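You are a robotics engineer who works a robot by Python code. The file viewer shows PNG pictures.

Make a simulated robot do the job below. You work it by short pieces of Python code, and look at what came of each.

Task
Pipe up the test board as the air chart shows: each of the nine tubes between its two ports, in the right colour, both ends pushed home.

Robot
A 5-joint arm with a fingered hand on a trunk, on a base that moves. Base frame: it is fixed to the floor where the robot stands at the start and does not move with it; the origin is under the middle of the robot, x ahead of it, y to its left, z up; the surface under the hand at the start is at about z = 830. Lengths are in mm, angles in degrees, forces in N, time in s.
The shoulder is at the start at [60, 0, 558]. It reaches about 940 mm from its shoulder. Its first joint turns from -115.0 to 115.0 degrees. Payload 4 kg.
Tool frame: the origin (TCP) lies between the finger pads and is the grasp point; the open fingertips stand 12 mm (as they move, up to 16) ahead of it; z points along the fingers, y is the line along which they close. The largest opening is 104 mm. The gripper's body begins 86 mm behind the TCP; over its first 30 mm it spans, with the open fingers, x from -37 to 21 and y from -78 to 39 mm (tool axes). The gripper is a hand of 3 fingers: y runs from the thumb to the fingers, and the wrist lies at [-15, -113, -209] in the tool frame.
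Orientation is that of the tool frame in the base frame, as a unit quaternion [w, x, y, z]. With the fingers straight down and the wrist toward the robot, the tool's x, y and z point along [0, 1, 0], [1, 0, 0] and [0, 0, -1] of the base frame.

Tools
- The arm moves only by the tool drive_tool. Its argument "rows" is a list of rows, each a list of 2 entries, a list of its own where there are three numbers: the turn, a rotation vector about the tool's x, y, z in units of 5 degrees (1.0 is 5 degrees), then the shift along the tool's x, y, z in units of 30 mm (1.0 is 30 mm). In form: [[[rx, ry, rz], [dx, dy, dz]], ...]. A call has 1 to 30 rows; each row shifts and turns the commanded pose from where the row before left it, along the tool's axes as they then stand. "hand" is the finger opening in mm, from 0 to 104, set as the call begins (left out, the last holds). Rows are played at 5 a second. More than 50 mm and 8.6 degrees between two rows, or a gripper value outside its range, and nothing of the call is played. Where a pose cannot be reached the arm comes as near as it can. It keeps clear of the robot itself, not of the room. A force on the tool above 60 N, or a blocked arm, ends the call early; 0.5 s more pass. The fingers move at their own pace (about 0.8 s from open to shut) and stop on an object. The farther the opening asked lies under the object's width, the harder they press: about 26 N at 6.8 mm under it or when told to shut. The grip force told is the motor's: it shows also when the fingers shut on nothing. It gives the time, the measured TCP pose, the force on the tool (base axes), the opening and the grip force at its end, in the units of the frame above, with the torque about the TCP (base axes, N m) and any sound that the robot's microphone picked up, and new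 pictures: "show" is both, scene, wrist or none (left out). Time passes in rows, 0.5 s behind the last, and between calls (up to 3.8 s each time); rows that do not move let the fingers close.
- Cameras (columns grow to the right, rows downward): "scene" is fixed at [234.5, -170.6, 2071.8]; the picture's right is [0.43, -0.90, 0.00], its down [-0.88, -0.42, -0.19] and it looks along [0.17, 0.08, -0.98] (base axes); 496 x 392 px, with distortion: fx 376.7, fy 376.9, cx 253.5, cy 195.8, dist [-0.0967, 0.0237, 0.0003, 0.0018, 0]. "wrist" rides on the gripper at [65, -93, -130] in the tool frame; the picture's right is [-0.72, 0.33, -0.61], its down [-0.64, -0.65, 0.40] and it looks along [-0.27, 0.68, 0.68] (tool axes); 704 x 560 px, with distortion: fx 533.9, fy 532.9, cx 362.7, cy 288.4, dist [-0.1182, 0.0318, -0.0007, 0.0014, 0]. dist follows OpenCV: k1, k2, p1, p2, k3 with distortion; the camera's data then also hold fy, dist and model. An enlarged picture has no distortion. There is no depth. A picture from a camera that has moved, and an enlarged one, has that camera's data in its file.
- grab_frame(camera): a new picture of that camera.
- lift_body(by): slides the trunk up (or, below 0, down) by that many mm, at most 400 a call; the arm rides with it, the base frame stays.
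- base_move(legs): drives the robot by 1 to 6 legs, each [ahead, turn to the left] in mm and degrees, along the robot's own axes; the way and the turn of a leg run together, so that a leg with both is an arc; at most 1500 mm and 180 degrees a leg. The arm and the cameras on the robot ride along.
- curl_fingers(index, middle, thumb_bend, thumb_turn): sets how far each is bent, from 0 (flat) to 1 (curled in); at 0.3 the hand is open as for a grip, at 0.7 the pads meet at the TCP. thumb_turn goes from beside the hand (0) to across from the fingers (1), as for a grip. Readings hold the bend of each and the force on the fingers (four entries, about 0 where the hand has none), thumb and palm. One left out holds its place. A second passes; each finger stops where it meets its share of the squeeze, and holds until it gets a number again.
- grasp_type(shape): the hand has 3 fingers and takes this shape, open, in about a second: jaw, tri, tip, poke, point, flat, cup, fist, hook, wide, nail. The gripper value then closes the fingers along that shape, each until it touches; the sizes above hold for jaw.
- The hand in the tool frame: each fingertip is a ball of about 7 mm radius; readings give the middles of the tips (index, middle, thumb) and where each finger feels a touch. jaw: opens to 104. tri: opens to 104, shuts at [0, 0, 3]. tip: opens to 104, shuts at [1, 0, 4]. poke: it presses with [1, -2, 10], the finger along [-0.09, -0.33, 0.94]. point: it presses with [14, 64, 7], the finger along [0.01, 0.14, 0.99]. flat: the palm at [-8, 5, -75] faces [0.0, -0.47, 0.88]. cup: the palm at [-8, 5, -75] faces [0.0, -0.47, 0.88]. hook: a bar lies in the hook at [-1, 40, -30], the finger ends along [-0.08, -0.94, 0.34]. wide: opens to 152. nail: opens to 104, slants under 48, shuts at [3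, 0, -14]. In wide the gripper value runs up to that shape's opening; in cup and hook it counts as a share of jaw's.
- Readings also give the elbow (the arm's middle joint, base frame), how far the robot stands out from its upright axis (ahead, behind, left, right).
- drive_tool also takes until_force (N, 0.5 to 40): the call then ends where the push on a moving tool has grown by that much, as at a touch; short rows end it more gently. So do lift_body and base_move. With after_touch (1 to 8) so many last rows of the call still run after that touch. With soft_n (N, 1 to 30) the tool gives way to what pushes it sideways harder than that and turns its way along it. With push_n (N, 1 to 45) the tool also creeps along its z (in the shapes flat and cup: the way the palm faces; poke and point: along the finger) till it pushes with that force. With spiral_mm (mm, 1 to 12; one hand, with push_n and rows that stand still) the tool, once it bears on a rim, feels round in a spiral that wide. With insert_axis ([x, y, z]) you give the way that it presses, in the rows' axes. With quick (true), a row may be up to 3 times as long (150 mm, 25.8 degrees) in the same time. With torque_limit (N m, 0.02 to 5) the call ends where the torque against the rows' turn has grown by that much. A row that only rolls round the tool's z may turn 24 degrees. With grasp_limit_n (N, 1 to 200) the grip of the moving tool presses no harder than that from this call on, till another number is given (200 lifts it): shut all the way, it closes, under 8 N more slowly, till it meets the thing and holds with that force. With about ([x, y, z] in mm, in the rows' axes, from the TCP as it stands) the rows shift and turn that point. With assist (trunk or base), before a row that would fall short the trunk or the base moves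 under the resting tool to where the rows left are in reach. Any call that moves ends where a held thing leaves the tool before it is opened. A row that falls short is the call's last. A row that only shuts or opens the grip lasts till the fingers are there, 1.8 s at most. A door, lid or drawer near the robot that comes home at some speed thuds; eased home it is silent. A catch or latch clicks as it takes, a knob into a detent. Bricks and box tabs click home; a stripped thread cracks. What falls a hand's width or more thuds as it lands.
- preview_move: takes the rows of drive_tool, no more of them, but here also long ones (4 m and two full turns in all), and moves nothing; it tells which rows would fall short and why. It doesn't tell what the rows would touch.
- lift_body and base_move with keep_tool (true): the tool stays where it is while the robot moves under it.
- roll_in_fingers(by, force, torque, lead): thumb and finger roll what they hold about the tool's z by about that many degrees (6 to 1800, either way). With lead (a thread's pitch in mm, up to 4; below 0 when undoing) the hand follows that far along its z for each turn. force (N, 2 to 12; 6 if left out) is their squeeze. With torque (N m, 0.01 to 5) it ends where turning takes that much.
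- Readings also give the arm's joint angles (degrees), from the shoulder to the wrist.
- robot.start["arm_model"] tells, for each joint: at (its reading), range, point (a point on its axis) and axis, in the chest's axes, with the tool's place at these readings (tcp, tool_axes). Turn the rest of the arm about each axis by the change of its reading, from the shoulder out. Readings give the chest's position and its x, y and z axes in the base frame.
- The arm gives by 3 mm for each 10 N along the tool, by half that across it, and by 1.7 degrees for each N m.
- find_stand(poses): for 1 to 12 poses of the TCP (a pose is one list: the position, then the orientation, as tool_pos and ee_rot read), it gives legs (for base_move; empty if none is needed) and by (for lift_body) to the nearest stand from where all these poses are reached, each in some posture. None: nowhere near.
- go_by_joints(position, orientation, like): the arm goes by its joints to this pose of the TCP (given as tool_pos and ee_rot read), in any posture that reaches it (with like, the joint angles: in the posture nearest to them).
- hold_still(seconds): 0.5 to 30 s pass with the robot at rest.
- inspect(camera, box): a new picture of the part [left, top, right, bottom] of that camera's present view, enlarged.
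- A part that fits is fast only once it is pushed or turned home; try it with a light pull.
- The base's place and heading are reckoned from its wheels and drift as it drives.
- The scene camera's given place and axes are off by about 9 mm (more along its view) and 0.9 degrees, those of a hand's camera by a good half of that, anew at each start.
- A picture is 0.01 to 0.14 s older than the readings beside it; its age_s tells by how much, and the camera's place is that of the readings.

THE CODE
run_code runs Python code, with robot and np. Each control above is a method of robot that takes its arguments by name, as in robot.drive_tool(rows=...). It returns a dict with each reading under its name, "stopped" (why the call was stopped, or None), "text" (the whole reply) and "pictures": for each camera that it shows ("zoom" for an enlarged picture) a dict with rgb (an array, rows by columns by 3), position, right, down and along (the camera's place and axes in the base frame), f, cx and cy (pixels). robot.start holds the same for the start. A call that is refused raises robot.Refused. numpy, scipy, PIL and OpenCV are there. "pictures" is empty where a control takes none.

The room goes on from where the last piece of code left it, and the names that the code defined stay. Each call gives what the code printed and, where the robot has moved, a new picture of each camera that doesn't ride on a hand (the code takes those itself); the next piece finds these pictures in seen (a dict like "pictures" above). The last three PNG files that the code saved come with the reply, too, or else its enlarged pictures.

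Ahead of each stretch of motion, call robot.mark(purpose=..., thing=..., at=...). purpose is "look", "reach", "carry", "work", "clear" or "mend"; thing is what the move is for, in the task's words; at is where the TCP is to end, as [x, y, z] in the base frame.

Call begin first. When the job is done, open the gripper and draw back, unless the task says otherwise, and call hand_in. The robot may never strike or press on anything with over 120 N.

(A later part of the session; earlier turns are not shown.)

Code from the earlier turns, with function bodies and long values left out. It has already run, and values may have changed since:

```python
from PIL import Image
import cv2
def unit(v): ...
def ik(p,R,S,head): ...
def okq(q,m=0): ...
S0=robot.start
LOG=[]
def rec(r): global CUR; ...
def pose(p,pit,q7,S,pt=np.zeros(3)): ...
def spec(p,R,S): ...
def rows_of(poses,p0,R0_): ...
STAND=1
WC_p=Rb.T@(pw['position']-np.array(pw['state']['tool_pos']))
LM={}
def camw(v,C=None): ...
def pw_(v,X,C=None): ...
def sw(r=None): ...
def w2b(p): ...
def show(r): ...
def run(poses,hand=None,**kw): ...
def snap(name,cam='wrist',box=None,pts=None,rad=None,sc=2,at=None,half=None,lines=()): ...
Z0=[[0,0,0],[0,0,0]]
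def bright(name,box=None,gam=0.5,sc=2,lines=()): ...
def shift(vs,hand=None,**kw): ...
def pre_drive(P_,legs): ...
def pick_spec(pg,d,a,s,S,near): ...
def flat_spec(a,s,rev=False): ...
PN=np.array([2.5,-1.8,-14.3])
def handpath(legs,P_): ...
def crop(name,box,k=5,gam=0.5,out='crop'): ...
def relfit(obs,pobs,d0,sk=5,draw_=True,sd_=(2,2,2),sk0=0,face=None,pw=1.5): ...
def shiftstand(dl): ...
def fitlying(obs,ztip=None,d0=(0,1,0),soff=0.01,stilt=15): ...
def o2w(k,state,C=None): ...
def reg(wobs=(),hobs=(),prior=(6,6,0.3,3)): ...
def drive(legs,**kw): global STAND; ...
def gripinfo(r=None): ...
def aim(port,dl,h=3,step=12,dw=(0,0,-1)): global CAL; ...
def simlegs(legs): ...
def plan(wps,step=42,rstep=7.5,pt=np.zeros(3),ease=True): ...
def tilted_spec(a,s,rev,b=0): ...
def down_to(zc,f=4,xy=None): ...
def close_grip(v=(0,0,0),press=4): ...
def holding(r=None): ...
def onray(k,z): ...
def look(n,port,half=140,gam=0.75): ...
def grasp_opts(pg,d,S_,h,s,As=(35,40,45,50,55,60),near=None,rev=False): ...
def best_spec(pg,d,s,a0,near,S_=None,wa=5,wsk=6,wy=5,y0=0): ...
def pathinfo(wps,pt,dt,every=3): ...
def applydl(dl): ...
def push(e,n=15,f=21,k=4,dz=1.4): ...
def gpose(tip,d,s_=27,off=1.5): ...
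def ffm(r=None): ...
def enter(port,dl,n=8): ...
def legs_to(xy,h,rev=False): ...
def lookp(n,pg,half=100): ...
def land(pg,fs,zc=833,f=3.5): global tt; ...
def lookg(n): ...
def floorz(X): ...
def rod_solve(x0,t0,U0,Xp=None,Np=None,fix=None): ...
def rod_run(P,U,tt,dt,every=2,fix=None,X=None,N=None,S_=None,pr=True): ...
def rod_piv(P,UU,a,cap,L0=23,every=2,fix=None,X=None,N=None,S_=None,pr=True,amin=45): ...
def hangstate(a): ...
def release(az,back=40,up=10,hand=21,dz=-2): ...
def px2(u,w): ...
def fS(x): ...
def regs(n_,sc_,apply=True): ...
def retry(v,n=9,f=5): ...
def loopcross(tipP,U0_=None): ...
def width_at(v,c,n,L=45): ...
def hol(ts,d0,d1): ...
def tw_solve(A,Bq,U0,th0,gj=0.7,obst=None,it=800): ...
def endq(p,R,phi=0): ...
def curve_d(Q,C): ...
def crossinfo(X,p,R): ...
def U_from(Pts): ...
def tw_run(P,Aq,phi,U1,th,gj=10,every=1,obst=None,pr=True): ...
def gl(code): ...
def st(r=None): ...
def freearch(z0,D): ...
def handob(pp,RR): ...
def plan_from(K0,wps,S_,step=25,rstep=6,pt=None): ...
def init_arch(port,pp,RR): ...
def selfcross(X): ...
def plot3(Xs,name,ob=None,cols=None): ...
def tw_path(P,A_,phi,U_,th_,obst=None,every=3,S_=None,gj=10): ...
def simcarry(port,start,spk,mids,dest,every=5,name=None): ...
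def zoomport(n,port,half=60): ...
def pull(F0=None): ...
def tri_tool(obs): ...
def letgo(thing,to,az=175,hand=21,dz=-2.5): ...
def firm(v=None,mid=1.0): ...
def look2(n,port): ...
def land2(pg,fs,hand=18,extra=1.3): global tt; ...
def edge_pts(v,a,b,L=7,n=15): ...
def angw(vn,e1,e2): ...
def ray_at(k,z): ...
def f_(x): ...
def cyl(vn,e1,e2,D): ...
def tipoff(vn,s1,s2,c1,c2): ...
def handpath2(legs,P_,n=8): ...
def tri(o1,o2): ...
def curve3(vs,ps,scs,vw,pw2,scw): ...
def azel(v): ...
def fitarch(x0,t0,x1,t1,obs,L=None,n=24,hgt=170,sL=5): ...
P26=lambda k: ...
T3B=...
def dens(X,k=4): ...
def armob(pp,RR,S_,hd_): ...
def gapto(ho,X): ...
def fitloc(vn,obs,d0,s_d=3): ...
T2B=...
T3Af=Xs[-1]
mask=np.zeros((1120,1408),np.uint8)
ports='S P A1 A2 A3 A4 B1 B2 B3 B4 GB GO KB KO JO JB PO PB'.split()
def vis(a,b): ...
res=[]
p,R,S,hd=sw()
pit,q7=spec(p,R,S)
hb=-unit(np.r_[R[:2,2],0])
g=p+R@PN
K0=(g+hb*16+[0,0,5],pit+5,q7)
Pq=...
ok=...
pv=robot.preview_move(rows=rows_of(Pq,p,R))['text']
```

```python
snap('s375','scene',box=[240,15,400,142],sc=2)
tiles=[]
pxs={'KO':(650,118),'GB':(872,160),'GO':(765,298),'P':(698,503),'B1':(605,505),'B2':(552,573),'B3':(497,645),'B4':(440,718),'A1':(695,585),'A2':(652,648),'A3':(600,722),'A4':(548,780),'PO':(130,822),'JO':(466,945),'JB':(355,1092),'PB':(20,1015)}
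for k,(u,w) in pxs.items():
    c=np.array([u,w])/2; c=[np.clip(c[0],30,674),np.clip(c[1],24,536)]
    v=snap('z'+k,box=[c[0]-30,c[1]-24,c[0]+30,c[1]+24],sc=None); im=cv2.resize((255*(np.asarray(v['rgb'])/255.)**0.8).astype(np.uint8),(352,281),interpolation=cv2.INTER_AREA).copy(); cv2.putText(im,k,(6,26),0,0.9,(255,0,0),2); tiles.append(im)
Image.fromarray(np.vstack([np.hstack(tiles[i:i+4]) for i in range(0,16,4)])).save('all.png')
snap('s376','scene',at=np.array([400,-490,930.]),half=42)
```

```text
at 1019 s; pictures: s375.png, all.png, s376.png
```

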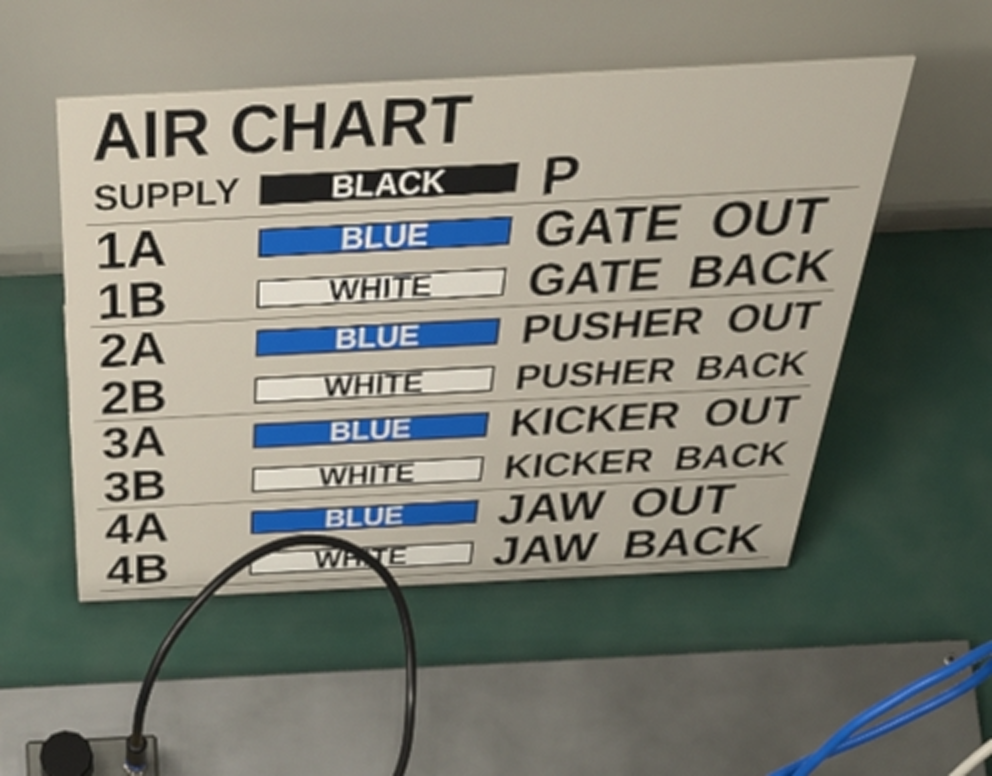

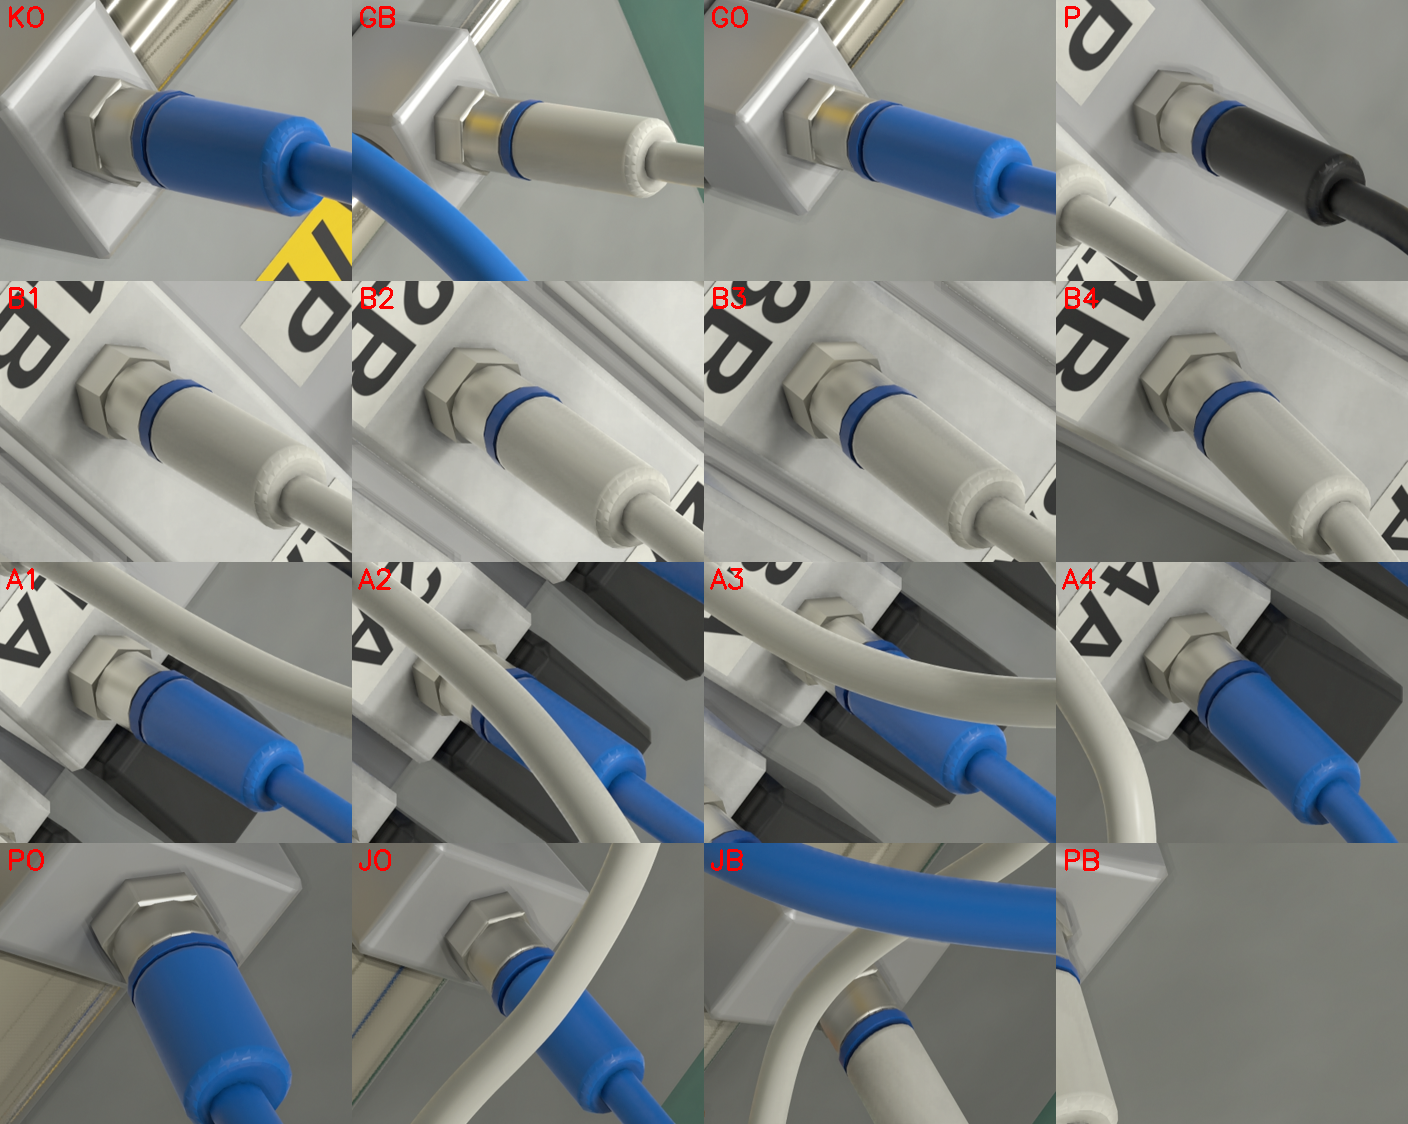

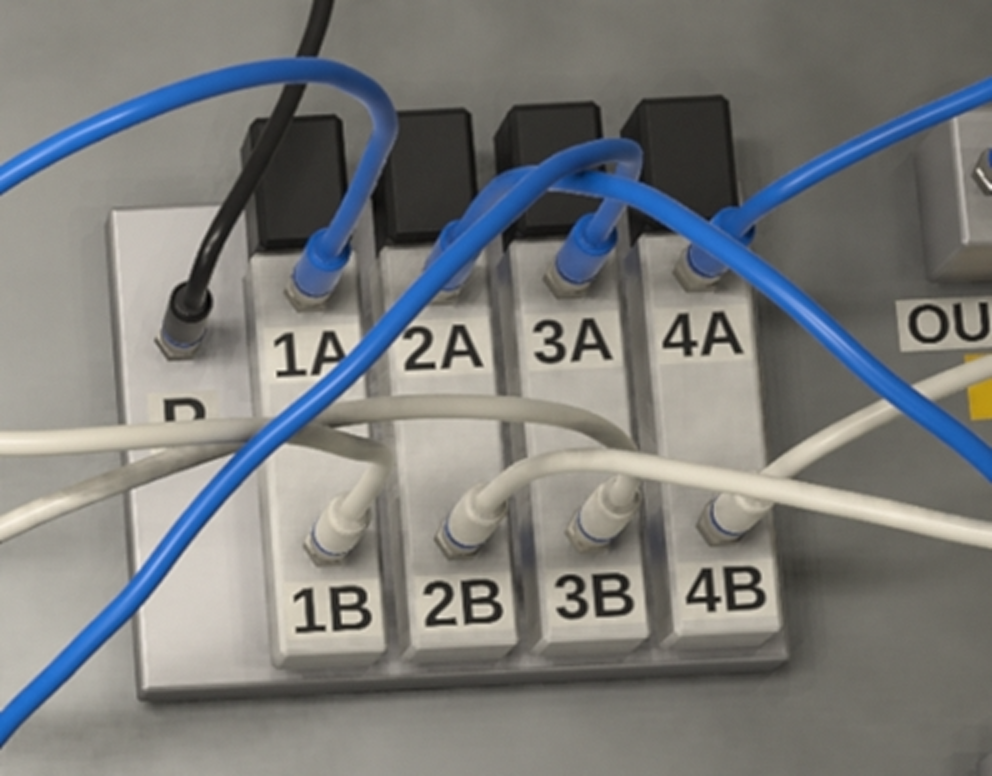

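```python
a=np.asarray(robot.start['pictures']['scene']['rgb']); b=np.asarray(robot.grab_frame(camera='scene')['pictures']['scene']['rgb'])
Image.fromarray(np.vstack([cv2.resize(x[:270].astype(np.uint8),None,fx=2.4,fy=2.4,interpolation=cv2.INTER_CUBIC) for x in (a,b)])).save('cmp.png')
snap('s377','scene',at=LM['S']+[0,15,10],half=14)
print(CUR['finger_gap'],CUR['grip_force'],CUR['wrist_force'])
```

```text
25.7 0.0 [-0.3, 0.3, -0.3]
at 1019 s; pictures: cmp.png, s377.png
```

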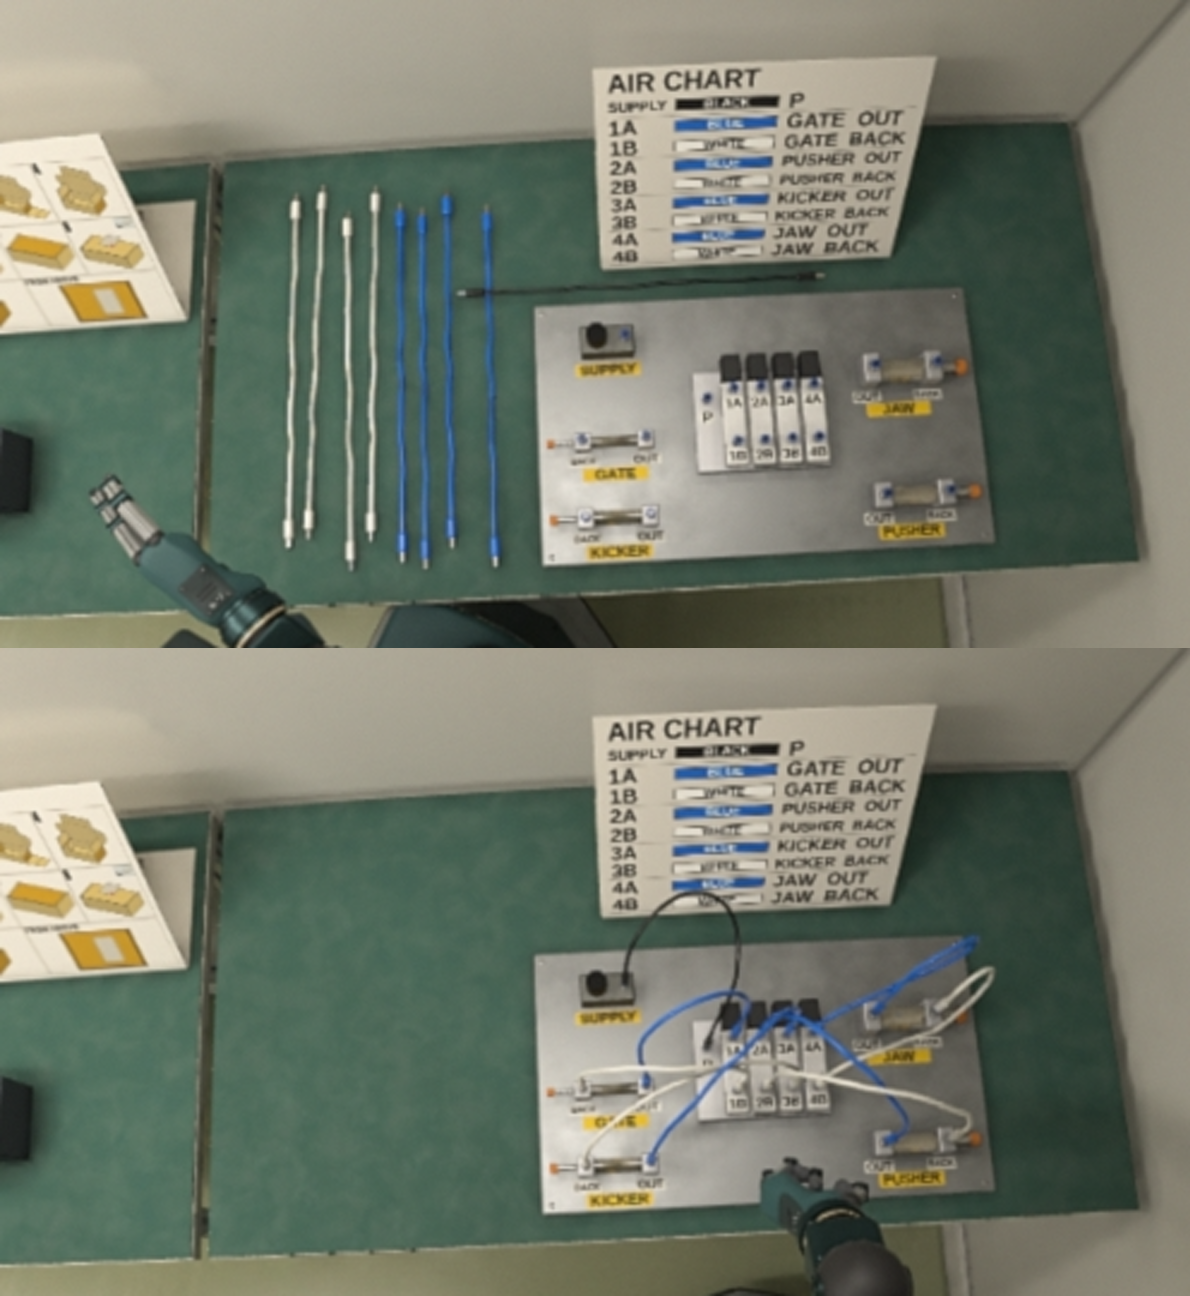

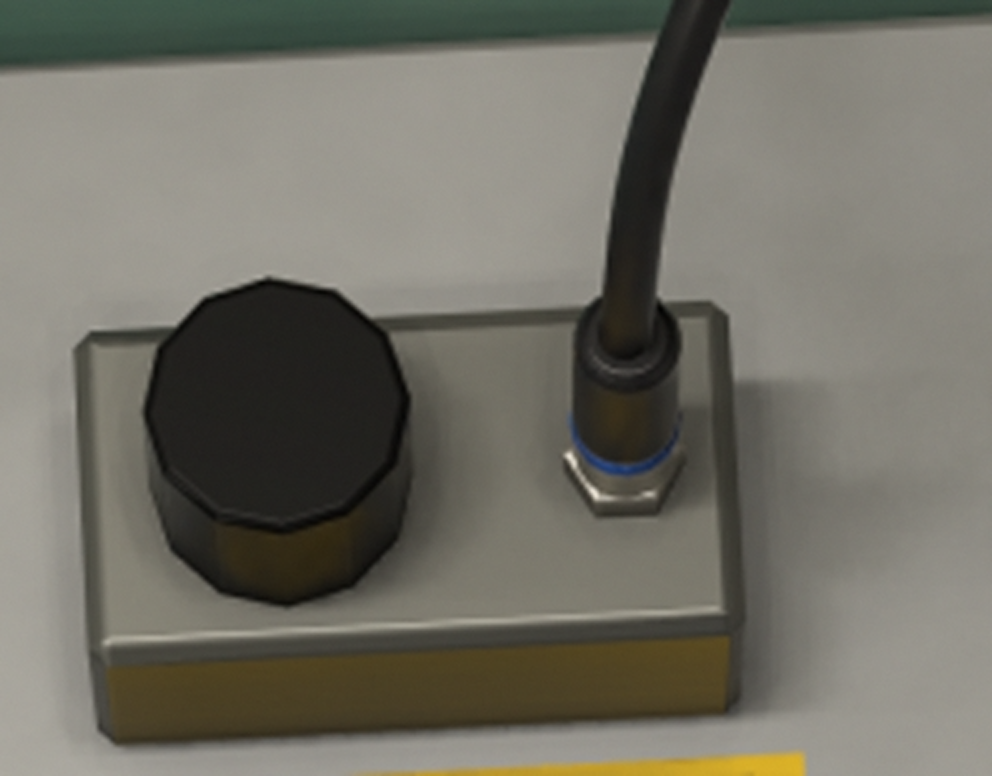

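```python
robot.mark(purpose='clear',thing='test board',at=w2b(sw()[0]))
r=rec(robot.drive_tool(rows=[Z0],hand=90)); show(r)
```

```text
t 1021.0 stop None | p [ 224.2 -501.6 1120.5] spec [147.2 -86. ] F [-0.8 -0.2  0.3] M [31. -6.  0.] gap 90.6 grip 0.1 ff [0.0, 0.0, 0.1, 0.1, 0.0, 0.1]
   > mean force: [-0.19, 0.14, 0.11]
   > joints allow a turn about the tool's z of: [0.0, -10.0]
at 1021 s; pictures: scene
```

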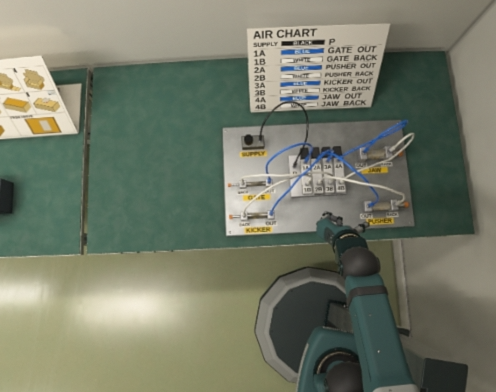

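Request:
hand_in()

```text
Handed in.
```

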